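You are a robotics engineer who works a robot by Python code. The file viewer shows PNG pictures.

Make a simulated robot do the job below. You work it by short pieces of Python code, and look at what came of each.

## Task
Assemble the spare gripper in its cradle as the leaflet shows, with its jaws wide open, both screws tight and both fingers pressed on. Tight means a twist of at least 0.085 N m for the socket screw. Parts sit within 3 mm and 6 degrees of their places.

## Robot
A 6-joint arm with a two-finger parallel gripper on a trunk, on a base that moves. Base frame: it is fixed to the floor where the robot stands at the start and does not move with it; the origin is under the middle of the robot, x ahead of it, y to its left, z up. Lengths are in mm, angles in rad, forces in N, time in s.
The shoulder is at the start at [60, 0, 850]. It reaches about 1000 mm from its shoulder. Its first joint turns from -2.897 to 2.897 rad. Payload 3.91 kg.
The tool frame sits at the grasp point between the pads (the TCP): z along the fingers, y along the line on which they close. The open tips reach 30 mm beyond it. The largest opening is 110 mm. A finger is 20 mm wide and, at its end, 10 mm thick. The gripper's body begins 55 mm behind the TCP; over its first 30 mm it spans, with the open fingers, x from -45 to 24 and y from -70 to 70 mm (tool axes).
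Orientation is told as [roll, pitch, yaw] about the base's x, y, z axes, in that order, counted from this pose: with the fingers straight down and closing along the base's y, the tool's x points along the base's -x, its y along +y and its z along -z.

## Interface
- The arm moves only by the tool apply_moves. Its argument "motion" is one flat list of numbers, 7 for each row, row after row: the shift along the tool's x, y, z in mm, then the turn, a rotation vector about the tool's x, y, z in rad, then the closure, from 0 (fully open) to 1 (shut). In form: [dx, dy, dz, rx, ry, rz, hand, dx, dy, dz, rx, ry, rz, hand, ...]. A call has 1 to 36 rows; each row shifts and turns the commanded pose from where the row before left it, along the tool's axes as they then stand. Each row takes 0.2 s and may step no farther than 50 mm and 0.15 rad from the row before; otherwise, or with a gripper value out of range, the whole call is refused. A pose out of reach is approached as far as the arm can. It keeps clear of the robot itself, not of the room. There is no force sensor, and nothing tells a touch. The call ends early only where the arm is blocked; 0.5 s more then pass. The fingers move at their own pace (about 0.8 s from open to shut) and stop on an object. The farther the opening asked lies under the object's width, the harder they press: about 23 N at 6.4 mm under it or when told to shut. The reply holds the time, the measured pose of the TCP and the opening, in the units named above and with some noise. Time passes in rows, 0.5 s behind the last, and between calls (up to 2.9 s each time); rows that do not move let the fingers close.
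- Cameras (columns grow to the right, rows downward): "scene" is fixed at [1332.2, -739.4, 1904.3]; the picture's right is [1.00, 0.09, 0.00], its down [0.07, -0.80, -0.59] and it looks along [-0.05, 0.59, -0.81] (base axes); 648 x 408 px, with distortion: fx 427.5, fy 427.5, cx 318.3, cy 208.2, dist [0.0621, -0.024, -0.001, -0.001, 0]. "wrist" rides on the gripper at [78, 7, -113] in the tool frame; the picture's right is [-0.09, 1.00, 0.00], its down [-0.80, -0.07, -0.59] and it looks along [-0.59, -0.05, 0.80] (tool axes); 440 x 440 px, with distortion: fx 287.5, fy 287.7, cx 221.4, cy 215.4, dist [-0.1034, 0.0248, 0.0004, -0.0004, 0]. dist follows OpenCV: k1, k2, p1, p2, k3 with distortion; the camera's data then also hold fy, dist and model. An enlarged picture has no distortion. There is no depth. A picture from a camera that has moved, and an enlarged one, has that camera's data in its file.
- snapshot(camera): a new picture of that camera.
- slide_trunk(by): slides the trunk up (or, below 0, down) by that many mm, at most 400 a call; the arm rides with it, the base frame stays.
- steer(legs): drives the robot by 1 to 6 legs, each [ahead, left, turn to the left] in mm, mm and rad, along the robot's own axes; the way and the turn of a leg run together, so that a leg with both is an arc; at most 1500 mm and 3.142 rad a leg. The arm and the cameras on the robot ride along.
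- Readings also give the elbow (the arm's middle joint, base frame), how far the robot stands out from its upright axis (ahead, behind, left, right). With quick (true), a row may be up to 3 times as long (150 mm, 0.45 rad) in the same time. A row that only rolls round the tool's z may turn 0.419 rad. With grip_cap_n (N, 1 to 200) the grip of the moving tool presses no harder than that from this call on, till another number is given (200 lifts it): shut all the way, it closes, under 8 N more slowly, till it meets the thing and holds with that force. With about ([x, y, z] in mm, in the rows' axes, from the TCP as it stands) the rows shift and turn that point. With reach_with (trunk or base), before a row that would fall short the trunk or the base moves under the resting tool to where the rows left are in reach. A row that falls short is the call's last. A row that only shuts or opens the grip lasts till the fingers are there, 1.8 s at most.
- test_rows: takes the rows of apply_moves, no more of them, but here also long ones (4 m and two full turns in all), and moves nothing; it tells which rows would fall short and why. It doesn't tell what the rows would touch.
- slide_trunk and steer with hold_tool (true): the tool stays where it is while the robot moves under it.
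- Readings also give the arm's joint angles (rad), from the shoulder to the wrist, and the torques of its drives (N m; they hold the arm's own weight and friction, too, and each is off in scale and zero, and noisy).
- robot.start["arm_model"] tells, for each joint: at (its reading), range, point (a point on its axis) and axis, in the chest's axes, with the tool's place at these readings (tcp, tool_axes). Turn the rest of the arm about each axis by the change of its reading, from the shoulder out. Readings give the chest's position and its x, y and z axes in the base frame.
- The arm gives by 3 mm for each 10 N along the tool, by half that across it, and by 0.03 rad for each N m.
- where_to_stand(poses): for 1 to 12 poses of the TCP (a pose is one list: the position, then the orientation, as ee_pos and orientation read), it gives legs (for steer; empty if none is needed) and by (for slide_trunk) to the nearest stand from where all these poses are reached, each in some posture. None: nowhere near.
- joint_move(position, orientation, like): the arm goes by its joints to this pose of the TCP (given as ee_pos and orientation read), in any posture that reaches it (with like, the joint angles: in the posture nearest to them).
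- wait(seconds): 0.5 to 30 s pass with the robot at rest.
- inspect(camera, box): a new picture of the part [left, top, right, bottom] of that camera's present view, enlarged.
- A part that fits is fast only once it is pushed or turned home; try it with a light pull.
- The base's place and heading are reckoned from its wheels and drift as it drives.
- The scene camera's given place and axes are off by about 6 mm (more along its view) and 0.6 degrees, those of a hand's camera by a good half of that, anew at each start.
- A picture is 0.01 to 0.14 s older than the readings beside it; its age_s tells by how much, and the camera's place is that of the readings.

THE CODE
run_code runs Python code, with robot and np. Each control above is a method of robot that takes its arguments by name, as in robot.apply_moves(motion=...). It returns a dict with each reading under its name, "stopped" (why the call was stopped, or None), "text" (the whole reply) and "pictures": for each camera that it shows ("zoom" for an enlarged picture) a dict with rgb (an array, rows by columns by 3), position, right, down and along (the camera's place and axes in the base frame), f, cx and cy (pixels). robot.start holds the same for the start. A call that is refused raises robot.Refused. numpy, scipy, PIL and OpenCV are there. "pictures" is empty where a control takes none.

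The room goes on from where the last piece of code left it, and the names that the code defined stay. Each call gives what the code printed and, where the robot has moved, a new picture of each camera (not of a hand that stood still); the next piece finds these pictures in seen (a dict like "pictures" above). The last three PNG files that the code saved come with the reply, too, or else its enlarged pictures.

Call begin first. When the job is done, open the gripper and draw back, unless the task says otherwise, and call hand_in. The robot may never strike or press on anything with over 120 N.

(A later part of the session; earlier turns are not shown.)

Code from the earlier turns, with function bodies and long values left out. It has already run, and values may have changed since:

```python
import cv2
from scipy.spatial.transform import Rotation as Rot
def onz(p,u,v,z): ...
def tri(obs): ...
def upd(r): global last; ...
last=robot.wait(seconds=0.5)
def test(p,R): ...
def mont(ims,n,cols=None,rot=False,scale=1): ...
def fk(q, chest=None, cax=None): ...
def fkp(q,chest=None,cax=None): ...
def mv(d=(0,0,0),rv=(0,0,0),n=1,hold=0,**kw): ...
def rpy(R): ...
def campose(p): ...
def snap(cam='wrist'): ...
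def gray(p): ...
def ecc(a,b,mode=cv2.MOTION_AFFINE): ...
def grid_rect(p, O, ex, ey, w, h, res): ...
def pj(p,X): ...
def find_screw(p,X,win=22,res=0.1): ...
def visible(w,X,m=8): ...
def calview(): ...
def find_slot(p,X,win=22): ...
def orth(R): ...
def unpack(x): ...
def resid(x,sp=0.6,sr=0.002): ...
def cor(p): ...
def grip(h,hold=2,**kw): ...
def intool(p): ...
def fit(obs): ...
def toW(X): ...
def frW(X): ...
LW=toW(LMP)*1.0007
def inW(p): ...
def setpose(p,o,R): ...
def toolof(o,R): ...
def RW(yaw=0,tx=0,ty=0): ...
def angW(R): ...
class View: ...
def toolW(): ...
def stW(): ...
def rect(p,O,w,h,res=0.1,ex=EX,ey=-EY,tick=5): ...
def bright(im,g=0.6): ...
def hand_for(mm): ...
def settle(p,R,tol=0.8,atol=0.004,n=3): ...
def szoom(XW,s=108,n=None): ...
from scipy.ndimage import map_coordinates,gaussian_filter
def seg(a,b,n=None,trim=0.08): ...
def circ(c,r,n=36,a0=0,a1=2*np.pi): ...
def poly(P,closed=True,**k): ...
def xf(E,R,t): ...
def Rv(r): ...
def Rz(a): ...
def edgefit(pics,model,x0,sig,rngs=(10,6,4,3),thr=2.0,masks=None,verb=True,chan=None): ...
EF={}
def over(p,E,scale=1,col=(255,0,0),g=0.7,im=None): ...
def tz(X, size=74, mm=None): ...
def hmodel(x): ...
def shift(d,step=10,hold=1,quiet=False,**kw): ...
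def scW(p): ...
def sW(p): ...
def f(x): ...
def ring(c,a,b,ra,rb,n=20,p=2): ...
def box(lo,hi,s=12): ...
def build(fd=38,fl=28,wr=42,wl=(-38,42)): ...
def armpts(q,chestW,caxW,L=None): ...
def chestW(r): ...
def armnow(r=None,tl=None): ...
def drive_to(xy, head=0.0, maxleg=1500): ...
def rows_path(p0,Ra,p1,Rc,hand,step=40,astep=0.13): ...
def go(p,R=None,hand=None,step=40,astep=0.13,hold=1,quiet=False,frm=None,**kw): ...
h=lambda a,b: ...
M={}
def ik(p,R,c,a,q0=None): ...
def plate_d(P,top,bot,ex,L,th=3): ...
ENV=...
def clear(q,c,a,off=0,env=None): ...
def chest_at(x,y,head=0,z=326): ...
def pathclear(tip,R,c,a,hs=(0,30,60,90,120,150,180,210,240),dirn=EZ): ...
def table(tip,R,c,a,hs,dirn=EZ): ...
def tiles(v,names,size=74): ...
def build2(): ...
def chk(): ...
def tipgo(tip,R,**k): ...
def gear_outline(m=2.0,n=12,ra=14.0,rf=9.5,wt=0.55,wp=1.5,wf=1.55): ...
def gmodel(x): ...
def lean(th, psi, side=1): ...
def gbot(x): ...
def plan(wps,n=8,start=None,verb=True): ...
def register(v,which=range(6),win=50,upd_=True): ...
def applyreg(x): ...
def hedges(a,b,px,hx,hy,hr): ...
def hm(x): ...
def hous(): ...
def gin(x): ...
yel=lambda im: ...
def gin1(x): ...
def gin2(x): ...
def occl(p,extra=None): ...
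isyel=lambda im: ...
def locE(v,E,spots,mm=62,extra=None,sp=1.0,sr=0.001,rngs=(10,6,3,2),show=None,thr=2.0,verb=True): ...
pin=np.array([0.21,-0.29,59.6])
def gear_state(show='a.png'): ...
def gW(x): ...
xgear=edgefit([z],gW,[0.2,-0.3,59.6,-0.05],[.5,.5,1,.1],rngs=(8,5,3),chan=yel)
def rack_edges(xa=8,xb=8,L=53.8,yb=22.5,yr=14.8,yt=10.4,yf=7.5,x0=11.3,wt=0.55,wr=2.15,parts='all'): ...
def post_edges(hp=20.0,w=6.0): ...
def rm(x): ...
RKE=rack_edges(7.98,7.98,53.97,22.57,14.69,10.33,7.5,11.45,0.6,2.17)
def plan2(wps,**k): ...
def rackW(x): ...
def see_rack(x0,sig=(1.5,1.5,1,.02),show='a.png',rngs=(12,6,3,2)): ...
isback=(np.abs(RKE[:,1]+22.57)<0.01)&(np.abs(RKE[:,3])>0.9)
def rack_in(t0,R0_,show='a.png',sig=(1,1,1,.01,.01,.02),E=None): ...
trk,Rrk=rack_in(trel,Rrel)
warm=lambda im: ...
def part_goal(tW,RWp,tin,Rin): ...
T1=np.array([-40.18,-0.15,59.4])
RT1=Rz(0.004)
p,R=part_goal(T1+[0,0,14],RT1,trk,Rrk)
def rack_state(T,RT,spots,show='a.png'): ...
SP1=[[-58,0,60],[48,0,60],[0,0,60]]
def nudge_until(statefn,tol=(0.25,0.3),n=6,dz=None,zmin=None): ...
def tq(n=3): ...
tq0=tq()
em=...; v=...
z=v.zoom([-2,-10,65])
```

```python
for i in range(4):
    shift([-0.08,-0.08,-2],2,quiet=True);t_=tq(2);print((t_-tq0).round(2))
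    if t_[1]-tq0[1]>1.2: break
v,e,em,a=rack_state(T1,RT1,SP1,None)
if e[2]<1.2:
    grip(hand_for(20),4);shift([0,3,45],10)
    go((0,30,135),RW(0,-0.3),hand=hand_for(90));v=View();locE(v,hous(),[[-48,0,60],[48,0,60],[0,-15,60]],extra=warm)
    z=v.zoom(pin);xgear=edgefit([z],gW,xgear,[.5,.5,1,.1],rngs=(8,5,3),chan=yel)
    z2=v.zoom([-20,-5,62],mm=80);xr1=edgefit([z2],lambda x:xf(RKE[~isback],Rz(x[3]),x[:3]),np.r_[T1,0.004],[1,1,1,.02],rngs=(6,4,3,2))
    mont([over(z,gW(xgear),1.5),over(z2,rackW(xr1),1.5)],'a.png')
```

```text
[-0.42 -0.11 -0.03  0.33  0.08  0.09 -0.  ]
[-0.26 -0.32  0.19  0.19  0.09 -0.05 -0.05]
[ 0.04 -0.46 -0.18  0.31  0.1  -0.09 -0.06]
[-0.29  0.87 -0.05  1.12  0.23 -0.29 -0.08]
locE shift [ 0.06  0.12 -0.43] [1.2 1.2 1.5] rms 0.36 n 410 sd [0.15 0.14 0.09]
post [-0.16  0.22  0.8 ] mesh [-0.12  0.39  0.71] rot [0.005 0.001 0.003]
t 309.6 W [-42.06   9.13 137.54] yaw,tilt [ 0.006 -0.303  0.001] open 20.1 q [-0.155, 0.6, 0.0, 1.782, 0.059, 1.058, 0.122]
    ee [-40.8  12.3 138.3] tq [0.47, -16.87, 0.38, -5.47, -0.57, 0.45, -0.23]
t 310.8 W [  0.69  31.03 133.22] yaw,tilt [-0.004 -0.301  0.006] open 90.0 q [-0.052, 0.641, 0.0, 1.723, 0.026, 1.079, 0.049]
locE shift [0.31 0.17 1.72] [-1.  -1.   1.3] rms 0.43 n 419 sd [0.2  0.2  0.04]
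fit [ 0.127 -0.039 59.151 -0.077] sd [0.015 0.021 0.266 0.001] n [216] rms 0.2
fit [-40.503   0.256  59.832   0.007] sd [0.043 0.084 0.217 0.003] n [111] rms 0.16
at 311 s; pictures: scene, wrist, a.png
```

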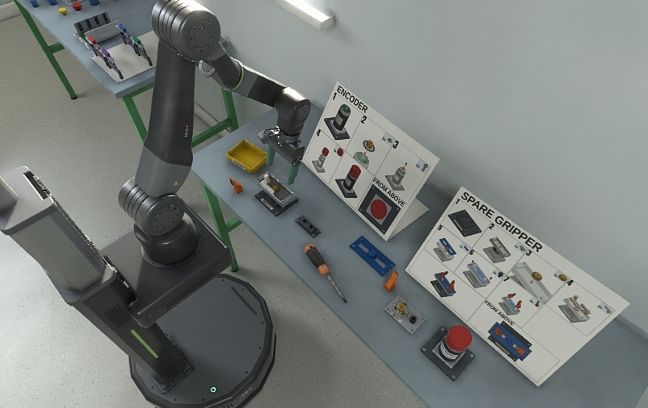

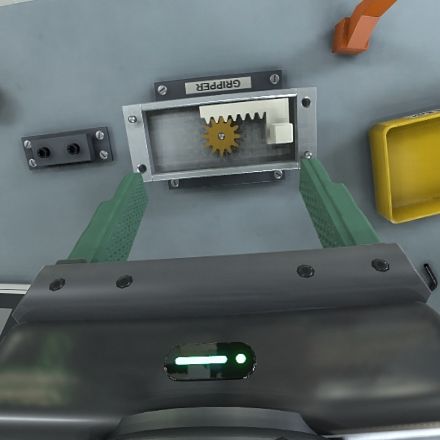

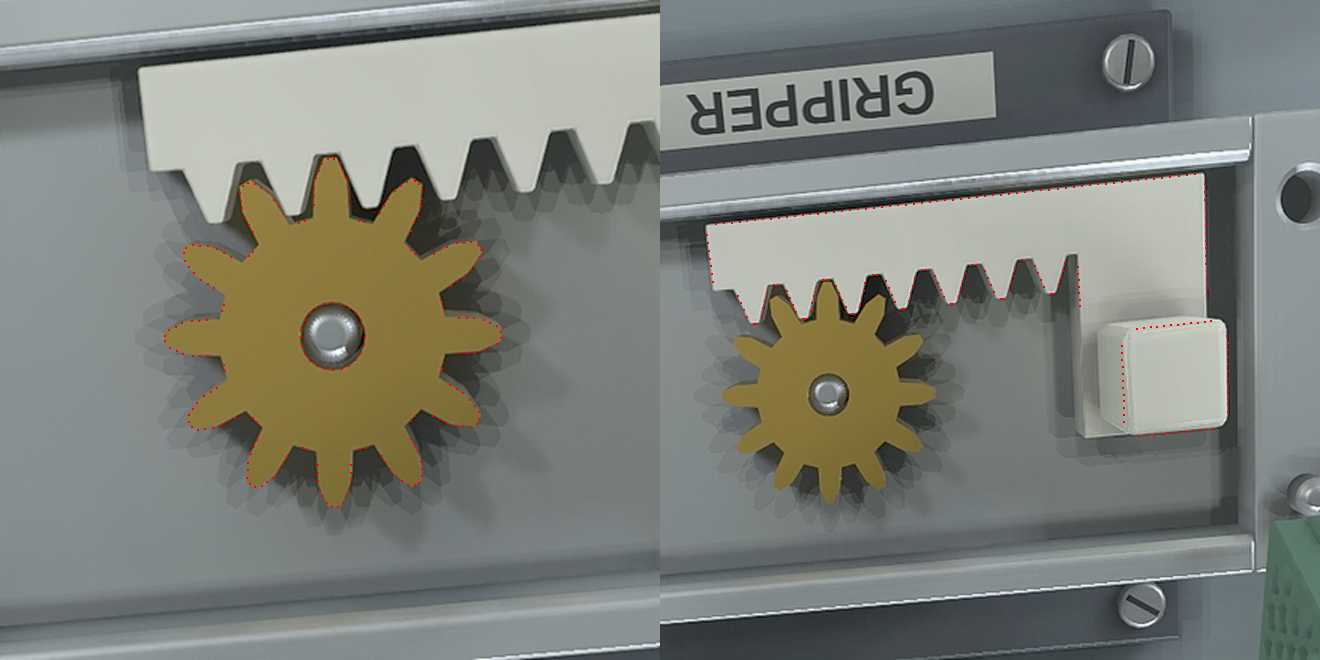

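```python
res=[]
for bx in (480,540,600,660):
  c,a=chest_at(bx,-310)
  for tx in (0,-0.04,-0.08):
    for ty in (0,):
        res.append((pathclear(np.array([626,338,13.]),RW(np.pi/2,tx,ty),c,a,hs=(0,30,60,100,140,180,220)),bx,tx,ty))
res.sort(key=lambda r:-r[0][0])
for r in res: print(r)
go((20,40,290),RW(0),hand=hand_for(30))
upd(robot.slide_trunk(by=float(last['trunk travel left (down, up)'][1]-2)))
drive_to((560,-390))
```

```text
((np.float64(17.1), 'fore-L2', 0), 480, 0, 0)
((np.float64(15.2), 'fore-L2', 0), 540, 0, 0)
((np.float64(14.4), 'body-wall', 220), 480, -0.04, 0)
((np.float64(14.4), 'body-wall', 220), 540, -0.04, 0)
((np.float64(14.4), 'body-wall', 220), 600, -0.04, 0)
((np.float64(12.8), 'fore-L2', 0), 660, -0.04, 0)
((np.float64(11.9), 'fore-L2', 0), 600, 0, 0)
((np.float64(8.8), 'body-wall', 0), 480, -0.08, 0)
((np.float64(8.8), 'body-wall', 0), 540, -0.08, 0)
((np.float64(8.8), 'body-wall', 0), 600, -0.08, 0)
((np.float64(8.8), 'body-wall', 0), 660, -0.08, 0)
((np.float64(5.9), 'fore-L2', 0), 660, 0, 0)
t 312.2 W [ 17.82  39.43 292.88] yaw,tilt [0.004 0.    0.   ] open 29.5 q [-0.017, 0.269, 0.0, 1.679, 0.0, 1.194, 0.021]
base [ 551.986 -391.104  322.954] head -0.011678879641286806 None
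at 317 s; pictures: scene, wrist
```

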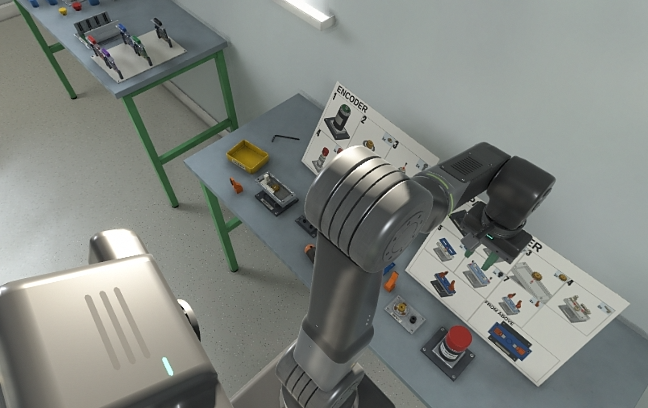

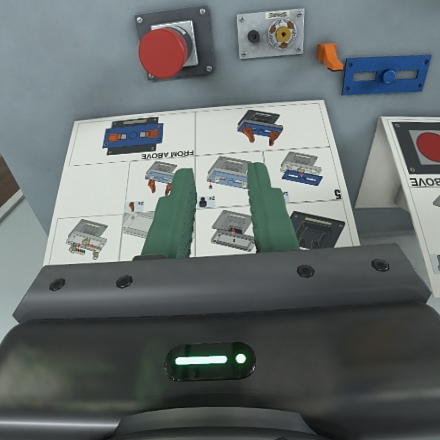

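```python
drive_to((500,-297))
go((470,230,380),RW(0));upd(robot.wait(seconds=0.5));g1=View();t1=tiles(g1,['L2top','L1top'])
go((480,315,345),RW(-np.pi/2),hand=0);upd(robot.wait(seconds=0.5));g2=View();t2=tiles(g2,['L2top'])+[g2.zoom([645,330,10],74)]
go((640,315,345),RW(np.pi/2));upd(robot.wait(seconds=0.5));g3=View();t3=[g3.zoom([645,330,10],74)]
mont([over(z,M[n]) for z,n in zip(t1+t2[:1],['L2top','L1top','L2top'])]+[t2[1],t3[0],g3.w],'a.png',3)
```

```text
base [ 500.85  -296.704  323.454] head -0.01273968781194842 None
t 320.3 W [469.67 227.6  380.62] yaw,tilt [-0.002  0.002  0.001] open 29.5 q [-0.22, 0.421, 0.0, 1.436, 0.002, 1.283, 0.209]
t 323.9 W [479.98 317.49 343.11] yaw,tilt [-1.572 -0.003  0.004] open 109.5 q [-0.166, 0.644, 0.0, 1.203, 0.003, 1.295, 1.724]
t 330.1 W [641.18 315.63 346.39] yaw,tilt [ 1.573  0.006 -0.003] open 109.5 q [0.12, 0.67, 0.0, 1.152, -0.002, 1.312, -1.707]
at 331 s; pictures: scene, wrist, a.png
```

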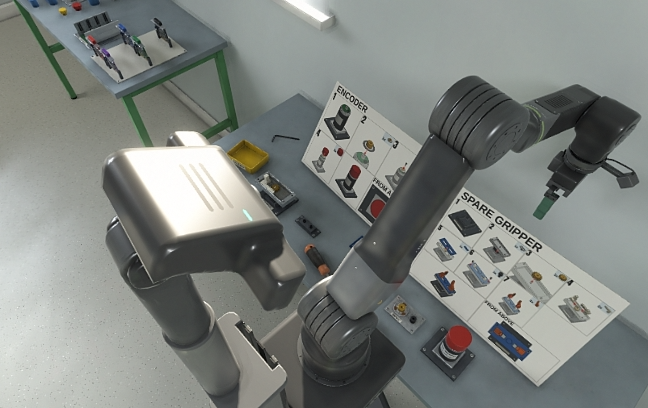

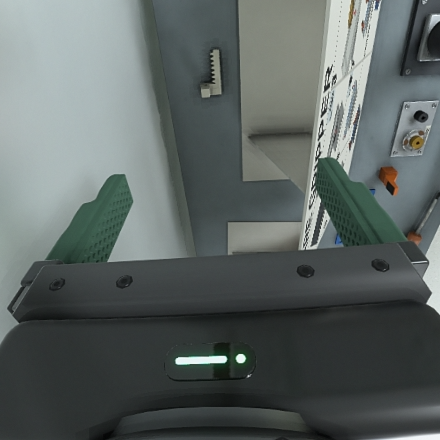

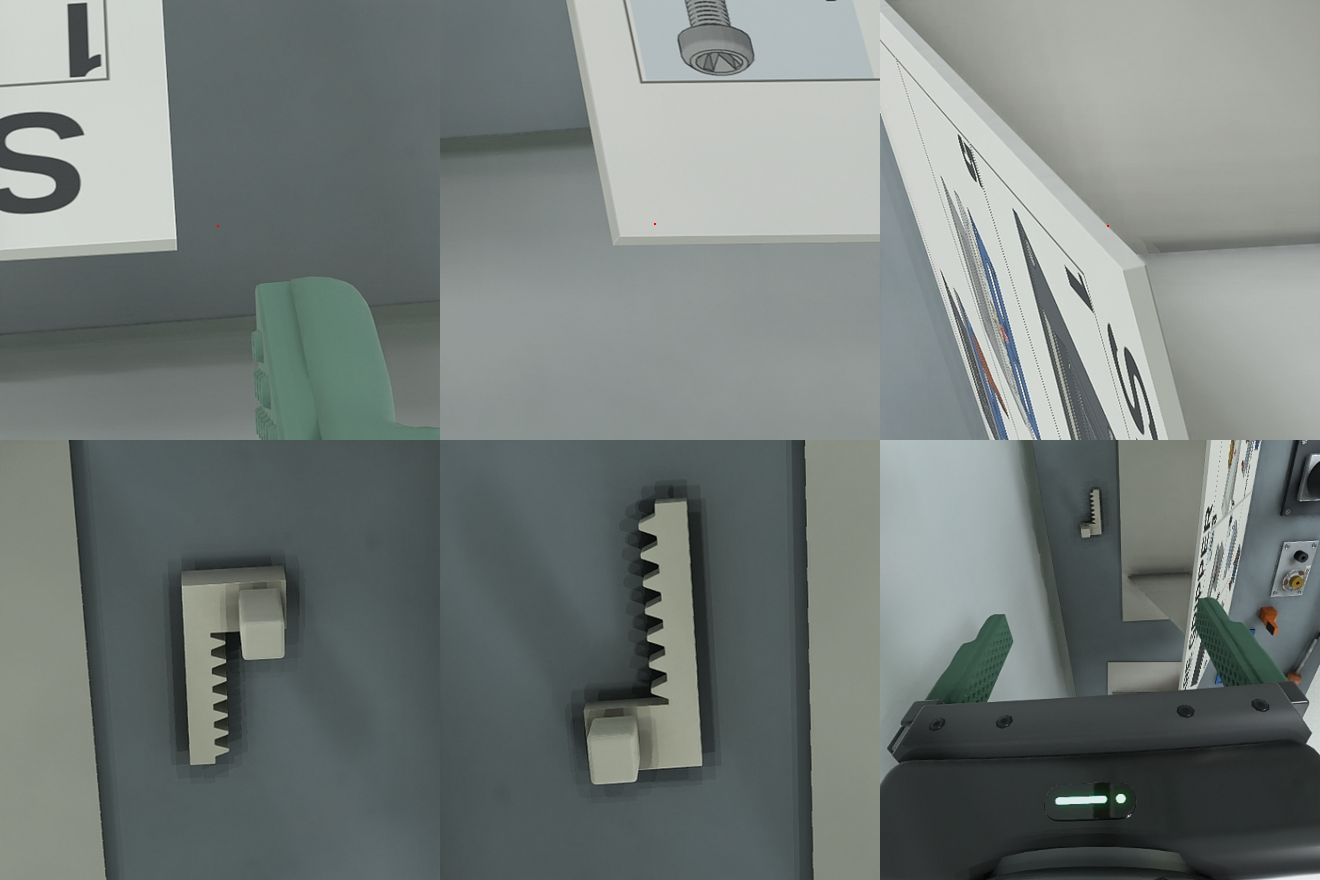

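```python
X,e=tri([(t1[0],176,250),(t2[0],264,266)]);print('L2top',X,e);dM=X-M['L2top'];M['L2top']=X
Xc,e=tri([(t2[1],181,144),(t3[0],262,326)]);print(Xc,e);Xe,e=tri([(t2[1],191,324),(t3[0],246,60)]);print(Xe,e)
ang=np.arctan2(*(Xe-Xc)[[1,0]]);x2=np.r_[Xc+Rz(ang)@[8,22.57,0],ang]
x2=edgefit([t2[1],t3[0]],rackW,x2,[1,1,1,.03],rngs=(4,3,2))
for a in [(329,5),(302,245)]: print('L2 top edge',onz(g3.pic(),*a,X[2]))
for a in [(152,5),(193,250)]: print('bench edge',onz(g3.pic(),*a,-1))
M['L1top']=M['L1top']+dM
ENV['L2']=(M['L2top'],np.array([450.8,98,0.])+dM,[1,-0.0,0],425);ENV['L1']=(M['L1top'],np.array([348.5,130,0.])+dM,ENV['L1'][2],420)
```

```text
L2top [460.629 254.666 263.525] [0.48, 0.48]
[618.817 320.28    9.296] [0.53, 0.53]
[681.017 318.926   9.004] [0.34, 0.34]
fit [627.562 343.121   9.754  -0.025] sd [0.027 0.038 0.07  0.001] n [124, 211] rms 0.45
L2 top edge [724.392 246.334 263.525]
L2 top edge [536.988 250.125 263.525]
bench edge [744.684 404.105  -1.   ]
bench edge [294.916 412.542  -1.   ]
at 331 s; pictures: none, as the robot has not moved
```

```python
ENV['L2']=ENV['L2'][:2]+([1,-0.03,0],425);ENV['wall']=419
R2=RW(np.pi/2+x2[3],-0.01,0);tip2=x2[:3]+[0,0,4.5]
grip(hand_for(30),4)
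wp=[(tip2+[0,-6,300],R2),(tip2+[0,-6,200],R2),(tip2+[0,-4,120],R2),(tip2+[0,0,45],R2),(tip2,R2)]
Wc=plan(wp)
if min(w[0] for w in Wc)>14:
    for t_,R_ in wp[:-1]: tipgo(t_,R_,step=15)
    v,x=see_rack(x2);p,R=v.tool();e=x[:3]+[0,0,4.5]-(p+30*R[:,2]);print(e,angW(R)[0]-x[3]-np.pi/2)
```

```text
[(22.9, 'body-wall', 1.0), (22.9, 'body-wall', 1.0), (20.9, 'body-wall', 1.0), (16.9, 'body-wall', 1.0), (16.9, 'body-wall', 1.0)]
t 333.4 W [624.58 336.7  345.83] yaw,tilt [ 1.548 -0.01  -0.004] open 29.5 q [0.087, 0.719, 0.0, 1.072, -0.007, 1.36, -1.648]
   clear [('body-wall', 23), ('fore-wall', 33), ('wrist-wall', 34), ('fing-wall', 46), ('fing-L2', 72)] tq [-0.3, -22.6, 0.49, -8.94, -0.83, 0.02, -0.14]
t 335.3 W [628.87 337.95 243.98] yaw,tilt [ 1.548 -0.005  0.003] open 29.5 q [0.098, 0.829, 0.0, 1.187, 0.002, 1.131, -1.658]
   clear [('body-wall', 22), ('fore-wall', 32), ('wrist-wall', 33), ('fing-wall', 45), ('body-L2', 47)] tq [-0.03, -24.32, 0.27, -7.75, -0.72, 0.0, -0.24]
t 337.1 W [628.68 337.94 163.57] yaw,tilt [ 1.546 -0.015 -0.004] open 29.5 q [0.093, 0.944, 0.0, 1.229, -0.007, 0.981, -1.649]
   clear [('body-wall', 22), ('body-L2', 29), ('fore-wall', 31), ('wrist-wall', 32), ('fing-wall', 45)] tq [0.0, -25.53, 0.51, -6.79, -0.76, -0.06, -0.17]
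t 338.5 W [626.83 344.14  89.22] yaw,tilt [ 1.538 -0.011  0.003] open 29.5 q [0.091, 1.077, 0.0, 1.213, 0.002, 0.862, -1.644]
   clear [('body-wall', 15), ('fore-wall', 25), ('wrist-wall', 26), ('fing-wall', 38), ('fore-L2', 51)] tq [-0.42, -26.47, 0.44, -6.15, -0.7, -0.16, -0.16]
fit [628.568 342.244   9.031  -0.025] sd [0.053 0.028 0.151 0.001] n [212] rms 0.18
[  1.832  -1.563 -45.687] -0.007395095006014207
at 339 s; pictures: scene, wrist, a.png
```

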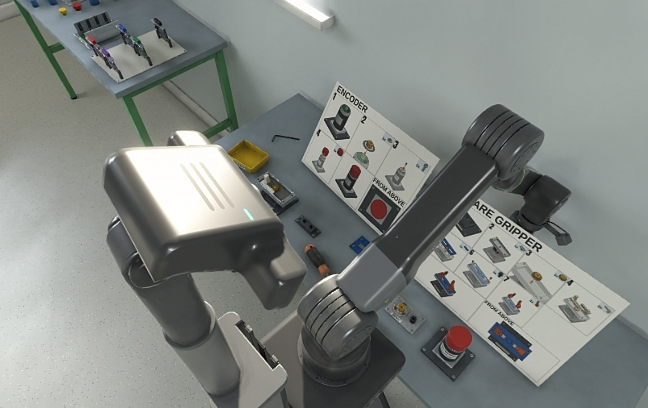

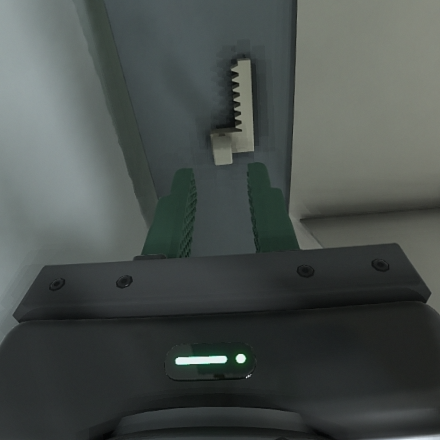

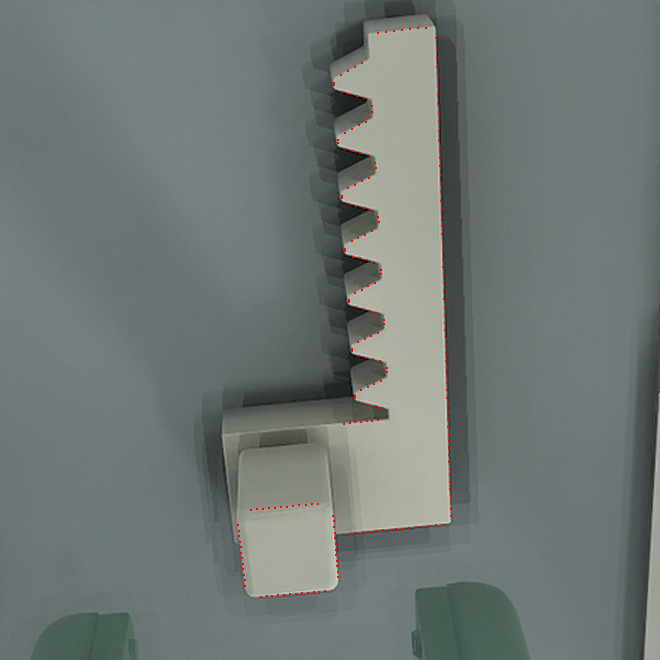

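```python
shift([e[0]*.8,e[1]*.8,-22],7);chk()
v,x=see_rack(x,show=None);p,R=v.tool();e=x[:3]+[0,0,4.5]-(p+30*R[:,2]);print(e,EF['rms'])
if np.abs(e[:2]).max()<3 and EF['rms']<0.5:
    shift(e*[.7,.7,1],5);chk();v,x=see_rack(x,show=None);p,R=v.tool();e=x[:3]+[0,0,4.5]-(p+30*R[:,2]);print(e)
    if np.abs(e).max()<2.5:
        Rrel=Rz(0)@R.T@Rz(angW(R)[0]-np.pi/2);trel=R.T@(x[:3]-p);trel[1]=0
        grip(1,5);print(last['opening']);shift([0,-2,20],7)
        trk,Rrk=rack_in(trel,Rrel,E=RKE)
```

```text
t 339.7 W [627.62 344.47  66.86] yaw,tilt [ 1.538 -0.011  0.004] open 29.5 q [0.094, 1.115, 0.0, 1.206, 0.002, 0.829, -1.648]
    ee [627.6 345.2  68.5] tq [-0.57, -26.72, 0.0, -6.42, -0.69, 0.03, -0.22]
   clear [('body-wall', 15), ('fore-wall', 25), ('wrist-wall', 26), ('fore-L2', 37), ('fing-wall', 38)] tq [-0.57, -26.72, 0.0, -6.42, -0.69, 0.03, -0.22]
fit [627.445 342.626   8.693  -0.025] sd [0.055 0.031 0.144 0.001] n [205] rms 0.24
[ -0.064  -1.531 -23.673] 0.24003096672253357
t 341.1 W [629.2  343.57  44.84] yaw,tilt [ 1.54  -0.01   0.003] open 29.5 q [0.094, 1.155, 0.0, 1.203, 0.002, 0.792, -1.649]
    ee [628.9 344.   46.6] tq [-0.58, -26.57, 0.51, -5.97, -0.57, -0.05, -0.11]
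   clear [('body-wall', 16), ('fore-L2', 23), ('fore-wall', 26), ('wrist-wall', 27), ('fing-wall', 39)] tq [-0.58, -26.57, 0.51, -5.97, -0.57, -0.05, -0.11]
fit [628.5   343.403   9.517  -0.023] sd [0.055 0.034 0.13  0.001] n [194] rms 0.27
[-0.601  0.136 -0.822]
10.7
t 343.8 W [629.   340.36  64.25] yaw,tilt [ 1.54  -0.011  0.004] open 10.7 q [0.094, 1.114, 0.0, 1.222, 0.003, 0.817, -1.649]
    ee [628.1 341.4  66.5] tq [0.02, -26.54, 0.34, -5.94, -0.58, 0.08, -0.15]
fit [-0.124 -0.158 35.428 -0.001  0.001 -0.005] sd [0.114 0.044 0.264 0.009 0.007 0.001] n [151] rms 0.19
at 344 s; pictures: scene, wrist, a.png
```

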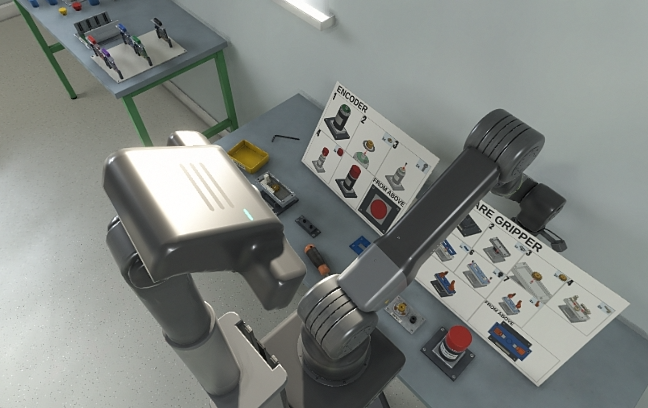

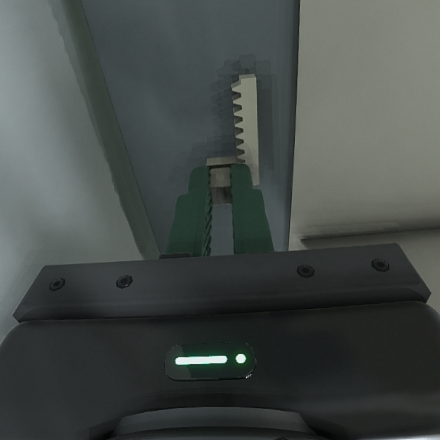

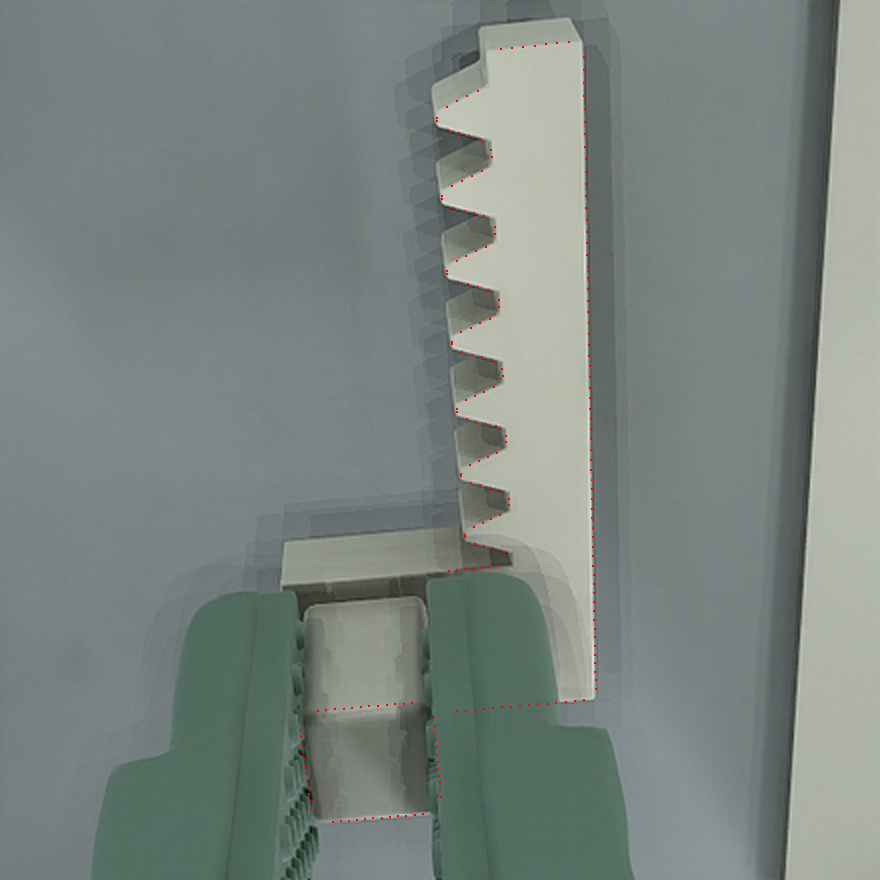

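```python
wp=[(tip2+[0,-5,120],R2),(tip2+[0,-6,210],R2),(tip2+[0,-6,315],R2),([590,150,330],R2),([565,110,330],RW(0))]
Wc=plan(wp)
if min(w[0] for w in Wc)>14:
    for t_,R_ in wp: tipgo(t_,R_,step=20,astep=0.1)
    drive_to((500,-400));drive_to((-40,-400))
    upd(robot.slide_trunk(by=-75));go((30,30,200),RW(0))
    v=View();mont([over(v.pic(),LW,2)],'a.png')
```

```text
[(19.8, 'body-wall', 0.0), (21.9, 'body-wall', 0.0), (22.9, 'body-wall', 1.0), (22.9, 'body-wall', 0.0), (90.3, 'fing-L2', 0.0)]
t 345.4 W [626.68 340.19 165.55] yaw,tilt [ 1.548 -0.011  0.004] open 10.7 q [0.091, 0.942, 0.0, 1.223, 0.002, 0.986, -1.653]
   clear [('body-wall', 20), ('fore-wall', 29), ('wrist-wall', 30), ('body-L2', 31), ('fing-wall', 43)] tq [-0.26, -24.56, -0.06, -7.6, -0.72, -0.05, -0.19]
t 347.3 W [629.36 337.8  253.02] yaw,tilt [ 1.547 -0.017 -0.003] open 10.7 q [0.093, 0.817, 0.0, 1.178, -0.005, 1.159, -1.651]
   clear [('body-wall', 22), ('fore-wall', 31), ('wrist-wall', 32), ('fing-wall', 45), ('fing-L2', 50)] tq [-0.27, -23.39, 0.4, -8.31, -0.84, -0.02, -0.19]
t 348.9 W [626.13 333.24 359.36] yaw,tilt [ 1.548 -0.004 -0.001] open 10.7 q [0.089, 0.695, 0.0, 1.068, -0.003, 1.381, -1.649]
   clear [('body-wall', 27), ('fore-wall', 38), ('wrist-wall', 39), ('fing-wall', 50), ('cam-wall', 79)] tq [-0.31, -21.65, 0.38, -9.42, -0.79, 0.06, -0.14]
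t 351.6 W [588.6  150.52 358.76] yaw,tilt [ 1.547 -0.016 -0.001] open 10.7 q [0.042, 0.302, 0.0, 1.658, -0.003, 1.196, -1.6]
   clear [('fing-L2', 89), ('body-L2', 153), ('wrist-L2', 205), ('body-wall', 209), ('cam-L2', 219)] tq [-0.4, -11.78, 0.34, -8.15, -0.79, -0.09, -0.18]
t 355.8 W [564.07 110.83 360.71] yaw,tilt [-0.003  0.008 -0.001] open 10.7 q [-0.019, 0.195, 0.0, 1.78, -0.002, 1.159, 0.012]
   clear [('fing-L2', 142), ('body-L2', 183), ('wrist-L2', 223), ('fing-L1', 240), ('body-L1', 256)] tq [-0.03, -9.68, 0.49, -8.7, -0.74, 0.02, -0.23]
base [ 496.777 -396.513  323.554] head -0.002344742243111423 None
base [ -32.529 -405.134  323.754] head -0.007648482788791307 None
t 363.4 W [ 31.84  29.94 199.24] yaw,tilt [ 0.002 -0.003 -0.003] open 10.7 q [-0.014, 0.398, 0.0, 1.829, 0.0, 0.916, 0.005]
at 363 s; pictures: scene, wrist, a.png
```

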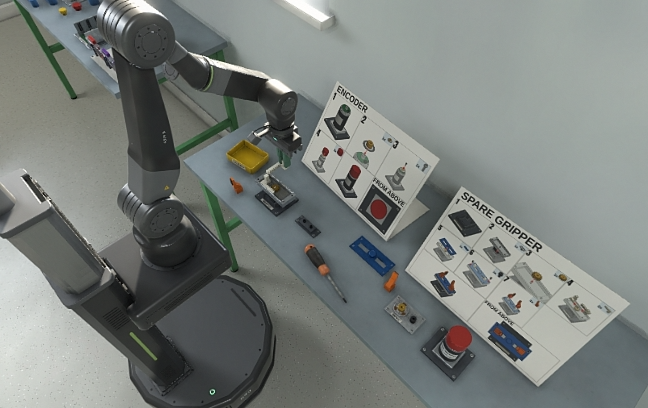

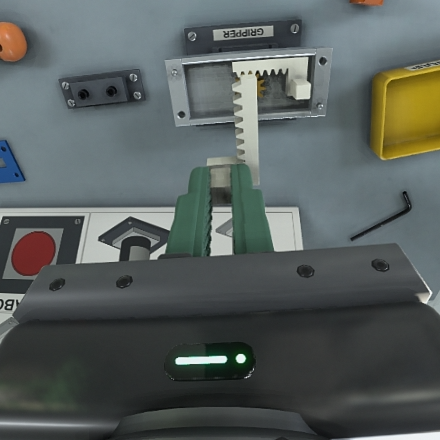

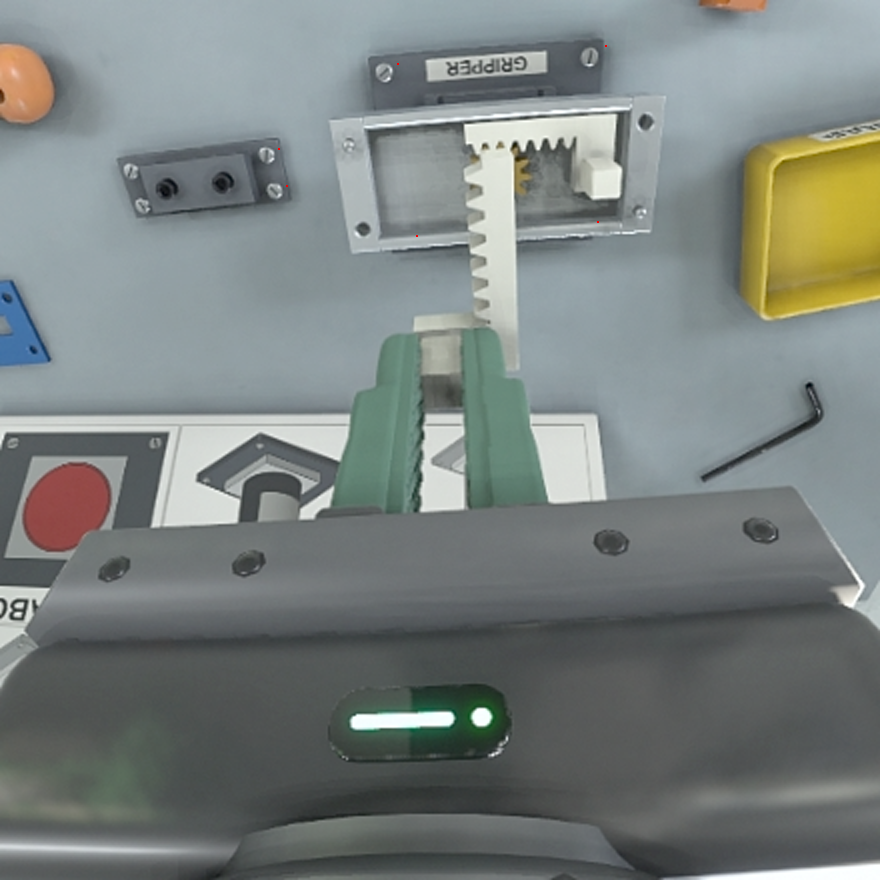

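```python
register(v,[0,1],40);v=View();register(v,[0,1,4,5],22)
trk,Rrk=rack_in(trk,Rrk,E=RKE,show=None,sig=(.3,.3,.3,.005,.005,.02))
T2=np.array([40.77,-0.18,59.5]);RT2=Rz(np.pi+0.004)
p,R=part_goal(T2+[0,0,14],RT2,trk,Rrk);print(p,angW(R))
go(p+[0,0,50],R,step=30,astep=0.1);go(p+[0,0,8],R,step=10)
SP2=[[-48,0,60],[0,0,60],[50,0,60]]
v,e,em,a=rack_state(T2,RT2,SP2)
```

```text
0 [6.3 3.5 0. ] 1 [6.6 4.8 0. ] 
reg [-6.854 -4.261  0.795  0.013] rms 0.040559158576882755
0 [-0.  0.  0.] 1 [-0.1 -0.   0. ] 4 [0.1 0.2 0. ] 5 [0.  0.2 0. ] 
reg [ 0.051 -0.006 -0.283 -0.001] rms 0.1197288924379352
fit [-0.194 -0.06  35.562 -0.001 -0.001  0.003] sd [0.084 0.042 0.197 0.005 0.004 0.001] n [152] rms 0.29
[ 40.48   -0.432 109.06 ] [-1.57   0.009 -0.003]
t 367.0 W [ 38.64   1.   158.44] yaw,tilt [-1.569  0.011 -0.002] open 10.7 q [0.026, 0.438, 0.0, 1.941, -0.003, 0.752, 1.55]
t 368.5 W [ 41.08  -2.45 117.77] yaw,tilt [-1.569  0.008 -0.004] open 10.7 q [0.03, 0.538, 0.0, 1.977, -0.005, 0.616, 1.548]
locE shift [-0.    0.91 -0.33] [ 0.2 -0.8  1.7] rms 0.36 n 326 sd [1.   0.18 0.08]
post [ 0.78 -0.97 22.44] mesh [ 0.76 -1.09 22.34] rot [-0.001 -0.002  0.003]
at 369 s; pictures: scene, wrist, a.png
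```

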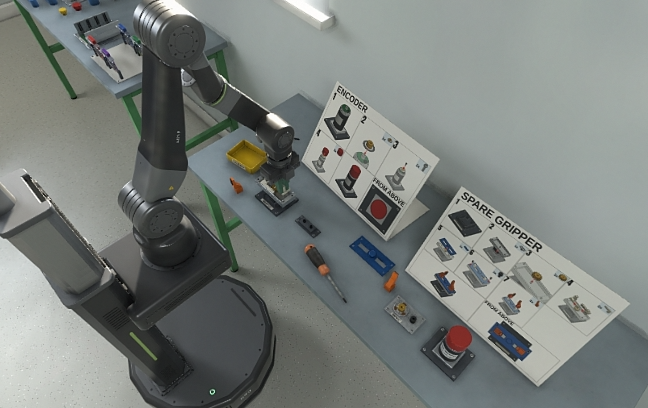

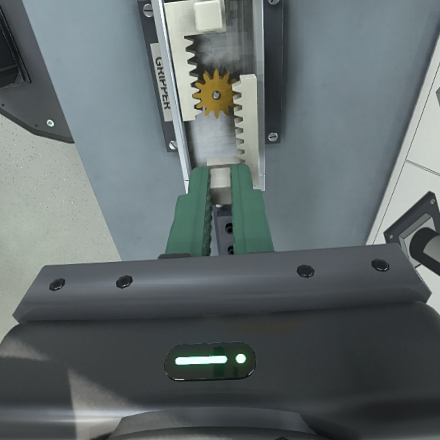

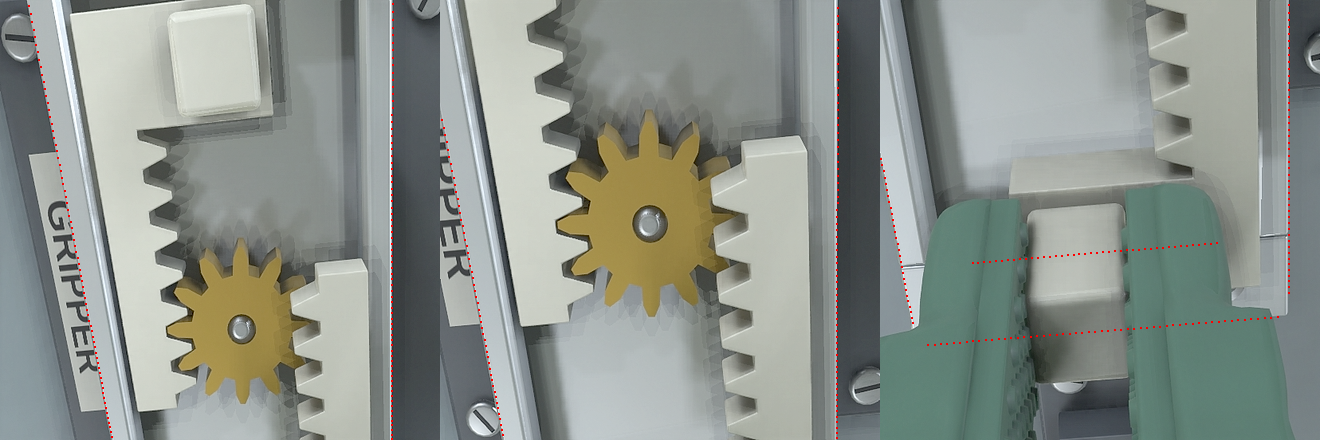

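```python
def rack_state2(T,RT,show=None):
    v=View();locE(v,hous(),[[-25,0,60],[20,0,60]],mm=66,extra=warm,verb=False)
    z=v.zoom(pin);g=z['rgb'].astype(float);mk=cv2.dilate((((g[...,0]-g[...,2])<0.25*g[...,0])&(g[...,0]-g[...,2]>0.03*g[...,0])).astype(np.uint8),np.ones((1,1)))==0
    x=edgefit([z],gW,xgear,[2,.5,.01,.05],rngs=(12,6,3,2),chan=yel,verb=False);print('gear seen',x.round(3),round(EF['rms'],2),end=' ')
    if show: mont([over(z,gW(x),2)],show)
    v.o=v.o-np.array([x[0]-xgear[0],0,0])
    p,R=v.tool();t=p+R@trk;Rr=R@Rrk
    e=t-T;a=Rot.from_matrix(Rr@RT.T).as_rotvec();em=t+Rr@[40,-15,-10]-(T+RT@[40,-15,-10])
    print('post',e.round(2),'mesh',em.round(2),'rot',a.round(4));return v,e,em,a
v,e,em,a=rack_state2(T2,RT2)
shift([-em[0]*.8,-em[1]*.6,-8],4,quiet=True)
v,e,em,a=nudge_until(lambda:rack_state2(T2,RT2,'a.png'),zmin=11.6)
```

```text
gear seen [ 0.052 -0.258 59.151 -0.078] 0.33 post [ 0.86 -1.01 22.44] mesh [ 0.85 -1.1  22.33] rot [-0.001 -0.002  0.002]
gear seen [-0.413  0.253 59.151 -0.084] 0.78 post [-1.03 -0.49 13.31] mesh [-1.07 -0.6  13.27] rot [-0.    -0.001  0.003]
gear seen [ 0.258  0.334 59.151 -0.077] 0.66 post [-1.62 -0.42 12.88] mesh [-1.63 -0.52 12.79] rot [-0.001 -0.002  0.002]
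gear seen [ 0.903 -0.455 59.151 -0.083] 0.74 post [-2.24  0.94 13.29] mesh [-2.27  0.84 13.25] rot [-0.001 -0.001  0.002]
gear seen [ 0.962  0.263 59.151 -0.076] 0.6 post [ 2.7  -0.47 12.61] mesh [ 2.66 -0.6  12.59] rot [ 0.    -0.     0.003]
gear seen [-0.152  0.117 59.151 -0.083] 0.67 post [-0.06  0.22 14.11] mesh [-0.07  0.15 14.05] rot [ 0.002 -0.002  0.002]
at 372 s; pictures: scene, wrist, a.png
```

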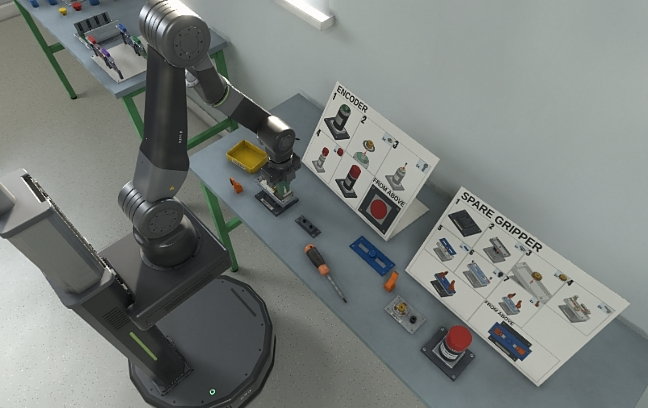

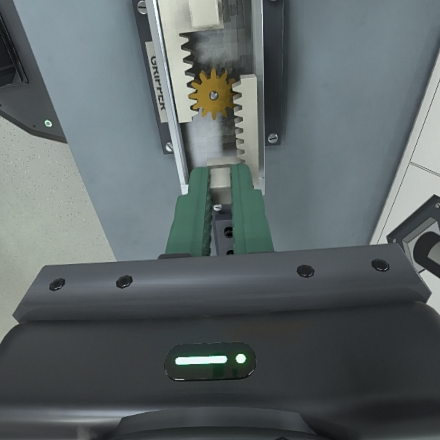

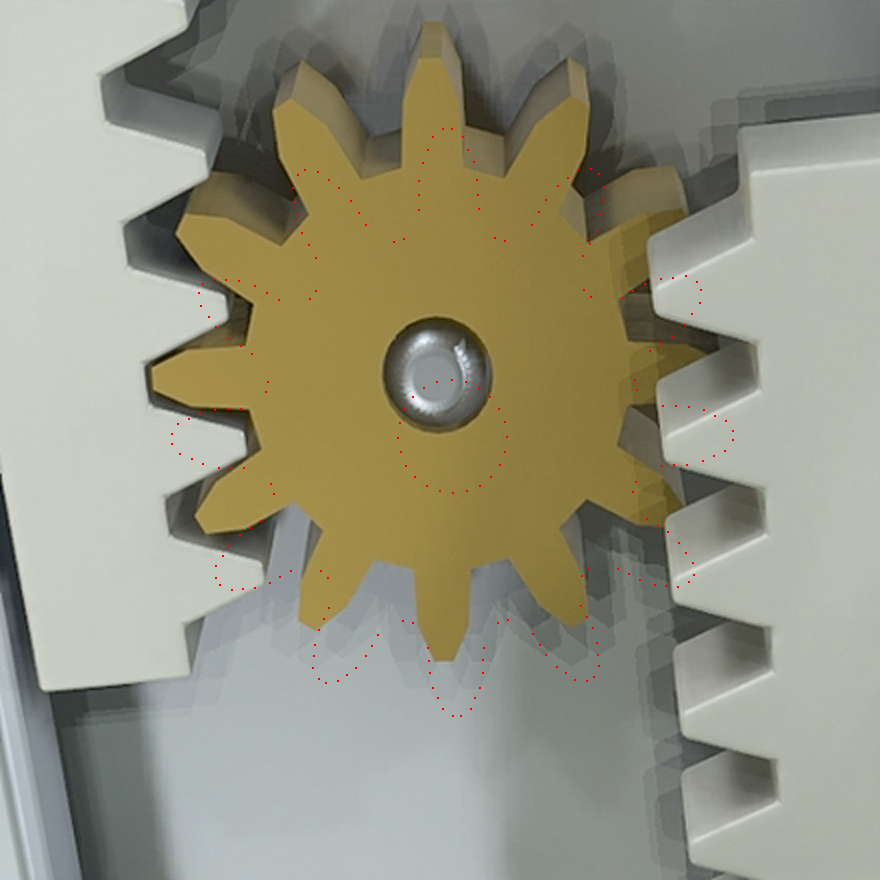

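```python
def bore_px(z):
    g=z['rgb'].astype(float);m=((g[...,0]-g[...,2])>0.3*g[...,0]).astype(np.uint8)
    cs,hh=cv2.findContours(m,cv2.RETR_CCOMP,cv2.CHAIN_APPROX_NONE)
    c=max([c for c,h_ in zip(cs,hh[0]) if h_[3]>=0],key=cv2.contourArea);(a,b),_,_=cv2.fitEllipse(c);return a,b
def rack_state2(T,RT,show=None):
    v=View().loc([0,1,2,3],sp=2.0)
    z=v.zoom(pin);x0=xgear.copy();x0[:3]=onz(z,*bore_px(z),xgear[2])
    x=edgefit([z],gW,x0,[1,1,.01,.05],rngs=(6,4,3,2),chan=yel,verb=False);print('gear seen',x.round(3),round(EF['rms'],2),end=' ')
    if show: mont([over(z,gW(x),2)],show)
    v.o=v.o-np.array([x[0]-xgear[0],0,0])
    p,R=v.tool();t=p+R@trk;Rr=R@Rrk
    e=t-T;a=Rot.from_matrix(Rr@RT.T).as_rotvec();em=t+Rr@[40,-15,-10]-(T+RT@[40,-15,-10])
    print('post',e.round(2),'mesh',em.round(2),'rot',a.round(4));return v,e,em,a
v,e,em,a=rack_state2(T2,RT2,'a.png');stW()
```

```text
loc [2] shift [ 0.685 -0.178  0.253] [-0.017 -0.096 -0.022] rms 0.0
gear seen [-0.42  -0.368 59.151 -0.078] 0.28 post [ 2.91  0.12 13.73] mesh [ 2.9   0.06 13.7 ] rot [ 0.002 -0.001  0.002]
t 371.6 W [ 42.1   -0.19 108.53] yaw,tilt [-1.568  0.01  -0.004] open 10.7 q [0.035, 0.562, 0.0, 1.977, -0.005, 0.592, 1.543]
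at 372 s; pictures: a.png
```

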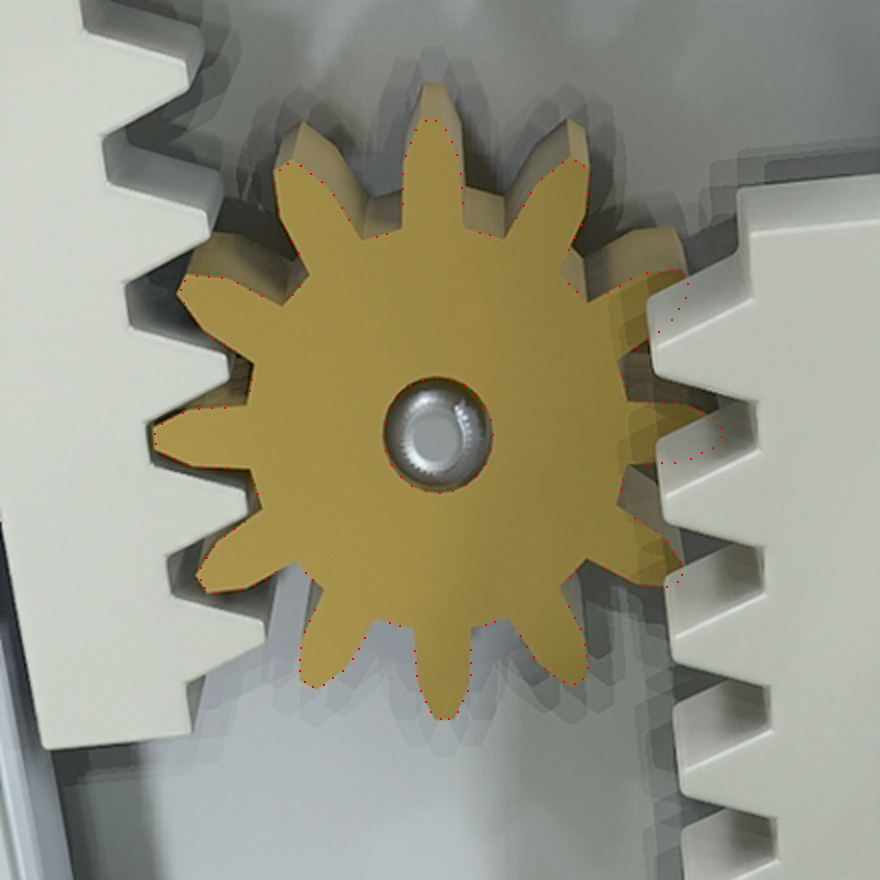

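```python
def rack_state2(T,RT,show=None):
    v=View().loc([0,2],sp=1.0,verb=False)
    z=v.zoom(pin);x0=xgear.copy();x0[:3]=onz(z,*bore_px(z),xgear[2])
    x=edgefit([z],gW,x0,[1,1,.5,.05],rngs=(6,4,3,2),chan=yel,verb=False);print('gear seen',x.round(3),round(EF['rms'],2),end=' ')
    if show: mont([over(z,gW(x),2)],show)
    v.o=v.o-(x[:3]-xgear[:3]+[0,0.1,0])
    p,R=v.tool();t=p+R@trk;Rr=R@Rrk
    e=t-T;a=Rot.from_matrix(Rr@RT.T).as_rotvec();em=t+Rr@[40,-15,-10]-(T+RT@[40,-15,-10])
    print('post',e.round(2),'mesh',em.round(2),'rot',a.round(4));return v,e,em,a
v,e,em,a=nudge_until(lambda:rack_state2(T2,RT2,'a.png'),zmin=11.3,n=8)
```

```text
gear seen [-0.459 -0.358 59.238 -0.078] 0.27 post [ 2.93  0.34 13.64] mesh [ 2.93  0.29 13.6 ] rot [ 0.002 -0.002  0.002]
gear seen [-0.53  -0.36  59.186 -0.08 ] 0.27 post [ 0.75  0.21 12.08] mesh [ 0.74  0.16 12.06] rot [ 0.001 -0.001  0.001]
gear seen [-0.673 -0.384 59.674 -0.078] 0.27 post [-0.28  0.52 13.65] mesh [-0.3   0.42 13.6 ] rot [-0.001 -0.001  0.002]
gear seen [-0.287 -0.143 58.797 -0.079] 0.26 post [-0.02 -0.2  11.7 ] mesh [-0.02 -0.25 11.65] rot [-0.001 -0.001  0.001]
at 373 s; pictures: scene, wrist, a.png
```

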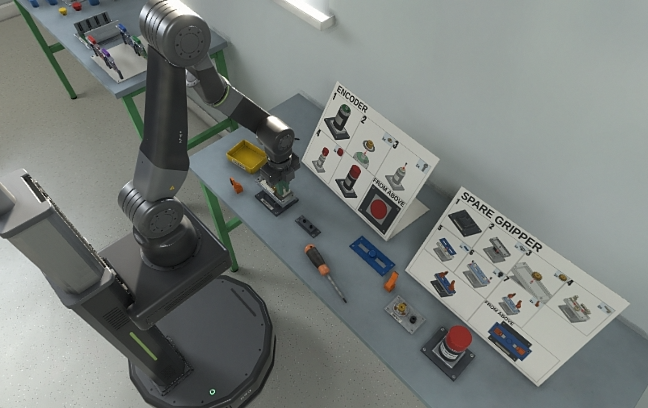

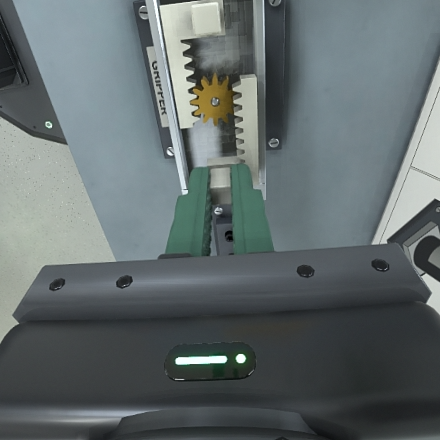

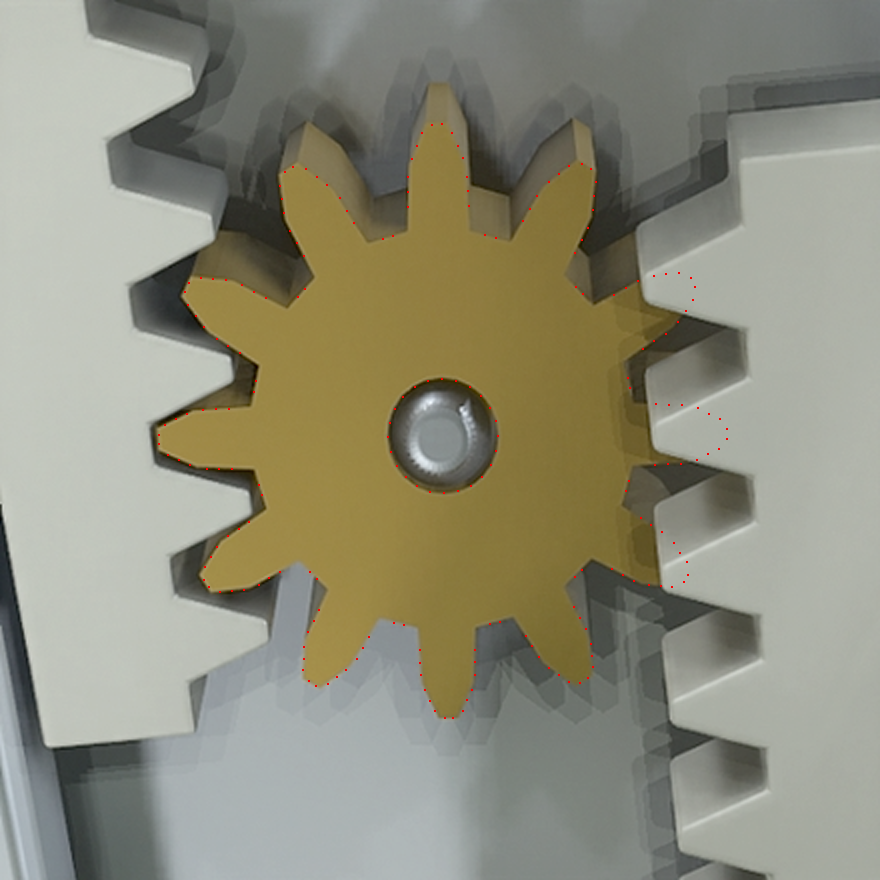

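```python
tq0=tq();print(tq0)
for i in range(7):
    shift([-0.3*em[0],-0.3*em[1],-2],2,quiet=True);t_=tq(2);print((t_-tq0).round(2))
    v,e,em,a=rack_state2(T2,RT2,'a.png')
    if t_[1]-tq0[1]>1.0 or e[2]<1: break
```

```text
[ -0.307 -14.707   0.37   -4.33   -0.45   -0.01   -0.173]
[ 0.1   0.22 -0.29 -0.24 -0.01 -0.03 -0.04]
gear seen [-0.37  -0.292 58.907 -0.078] 0.28 post [ 0.21 -0.1   9.83] mesh [ 0.19 -0.18  9.79] rot [-0.    -0.001  0.002]
[ 0.31  0.02 -0.06  0.11  0.02  0.   -0.03]
gear seen [-0.535 -0.263 59.264 -0.079] 0.27 post [-0.24 -0.87  8.68] mesh [-0.25 -0.91  8.63] rot [-0.    -0.001  0.001]
[-0.43 -0.11 -0.12  0.37  0.    0.   -0.  ]
gear seen [-0.807 -0.581 59.505 -0.028] 0.28 post [-0.99 -0.46  6.47] mesh [-1.   -0.54  6.4 ] rot [ 0.    -0.002  0.002]
[ 0.14 -0.29 -0.24  0.16  0.01 -0.01 -0.02]
gear seen [-0.296 -0.451 58.725 -0.034] 0.29 post [-0.12  0.35  4.37] mesh [-0.14  0.25  4.31] rot [-0.001 -0.001  0.002]
[-0.06 -0.43 -0.06  0.21  0.   -0.03  0.  ]
gear seen [-0.157 -0.509 59.032 -0.054] 0.3 post [-0.17  0.49  2.16] mesh [-0.17  0.44  2.09] rot [-0.    -0.002  0.001]
[ 0.3  -0.53 -0.22  0.16  0.    0.02  0.02]
gear seen [ 0.009 -0.465 58.96  -0.054] 0.31 post [0.34 0.66 0.81] mesh [0.32 0.55 0.71] rot [-0.002 -0.002  0.003]
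at 382 s; pictures: scene, wrist, a.png
```

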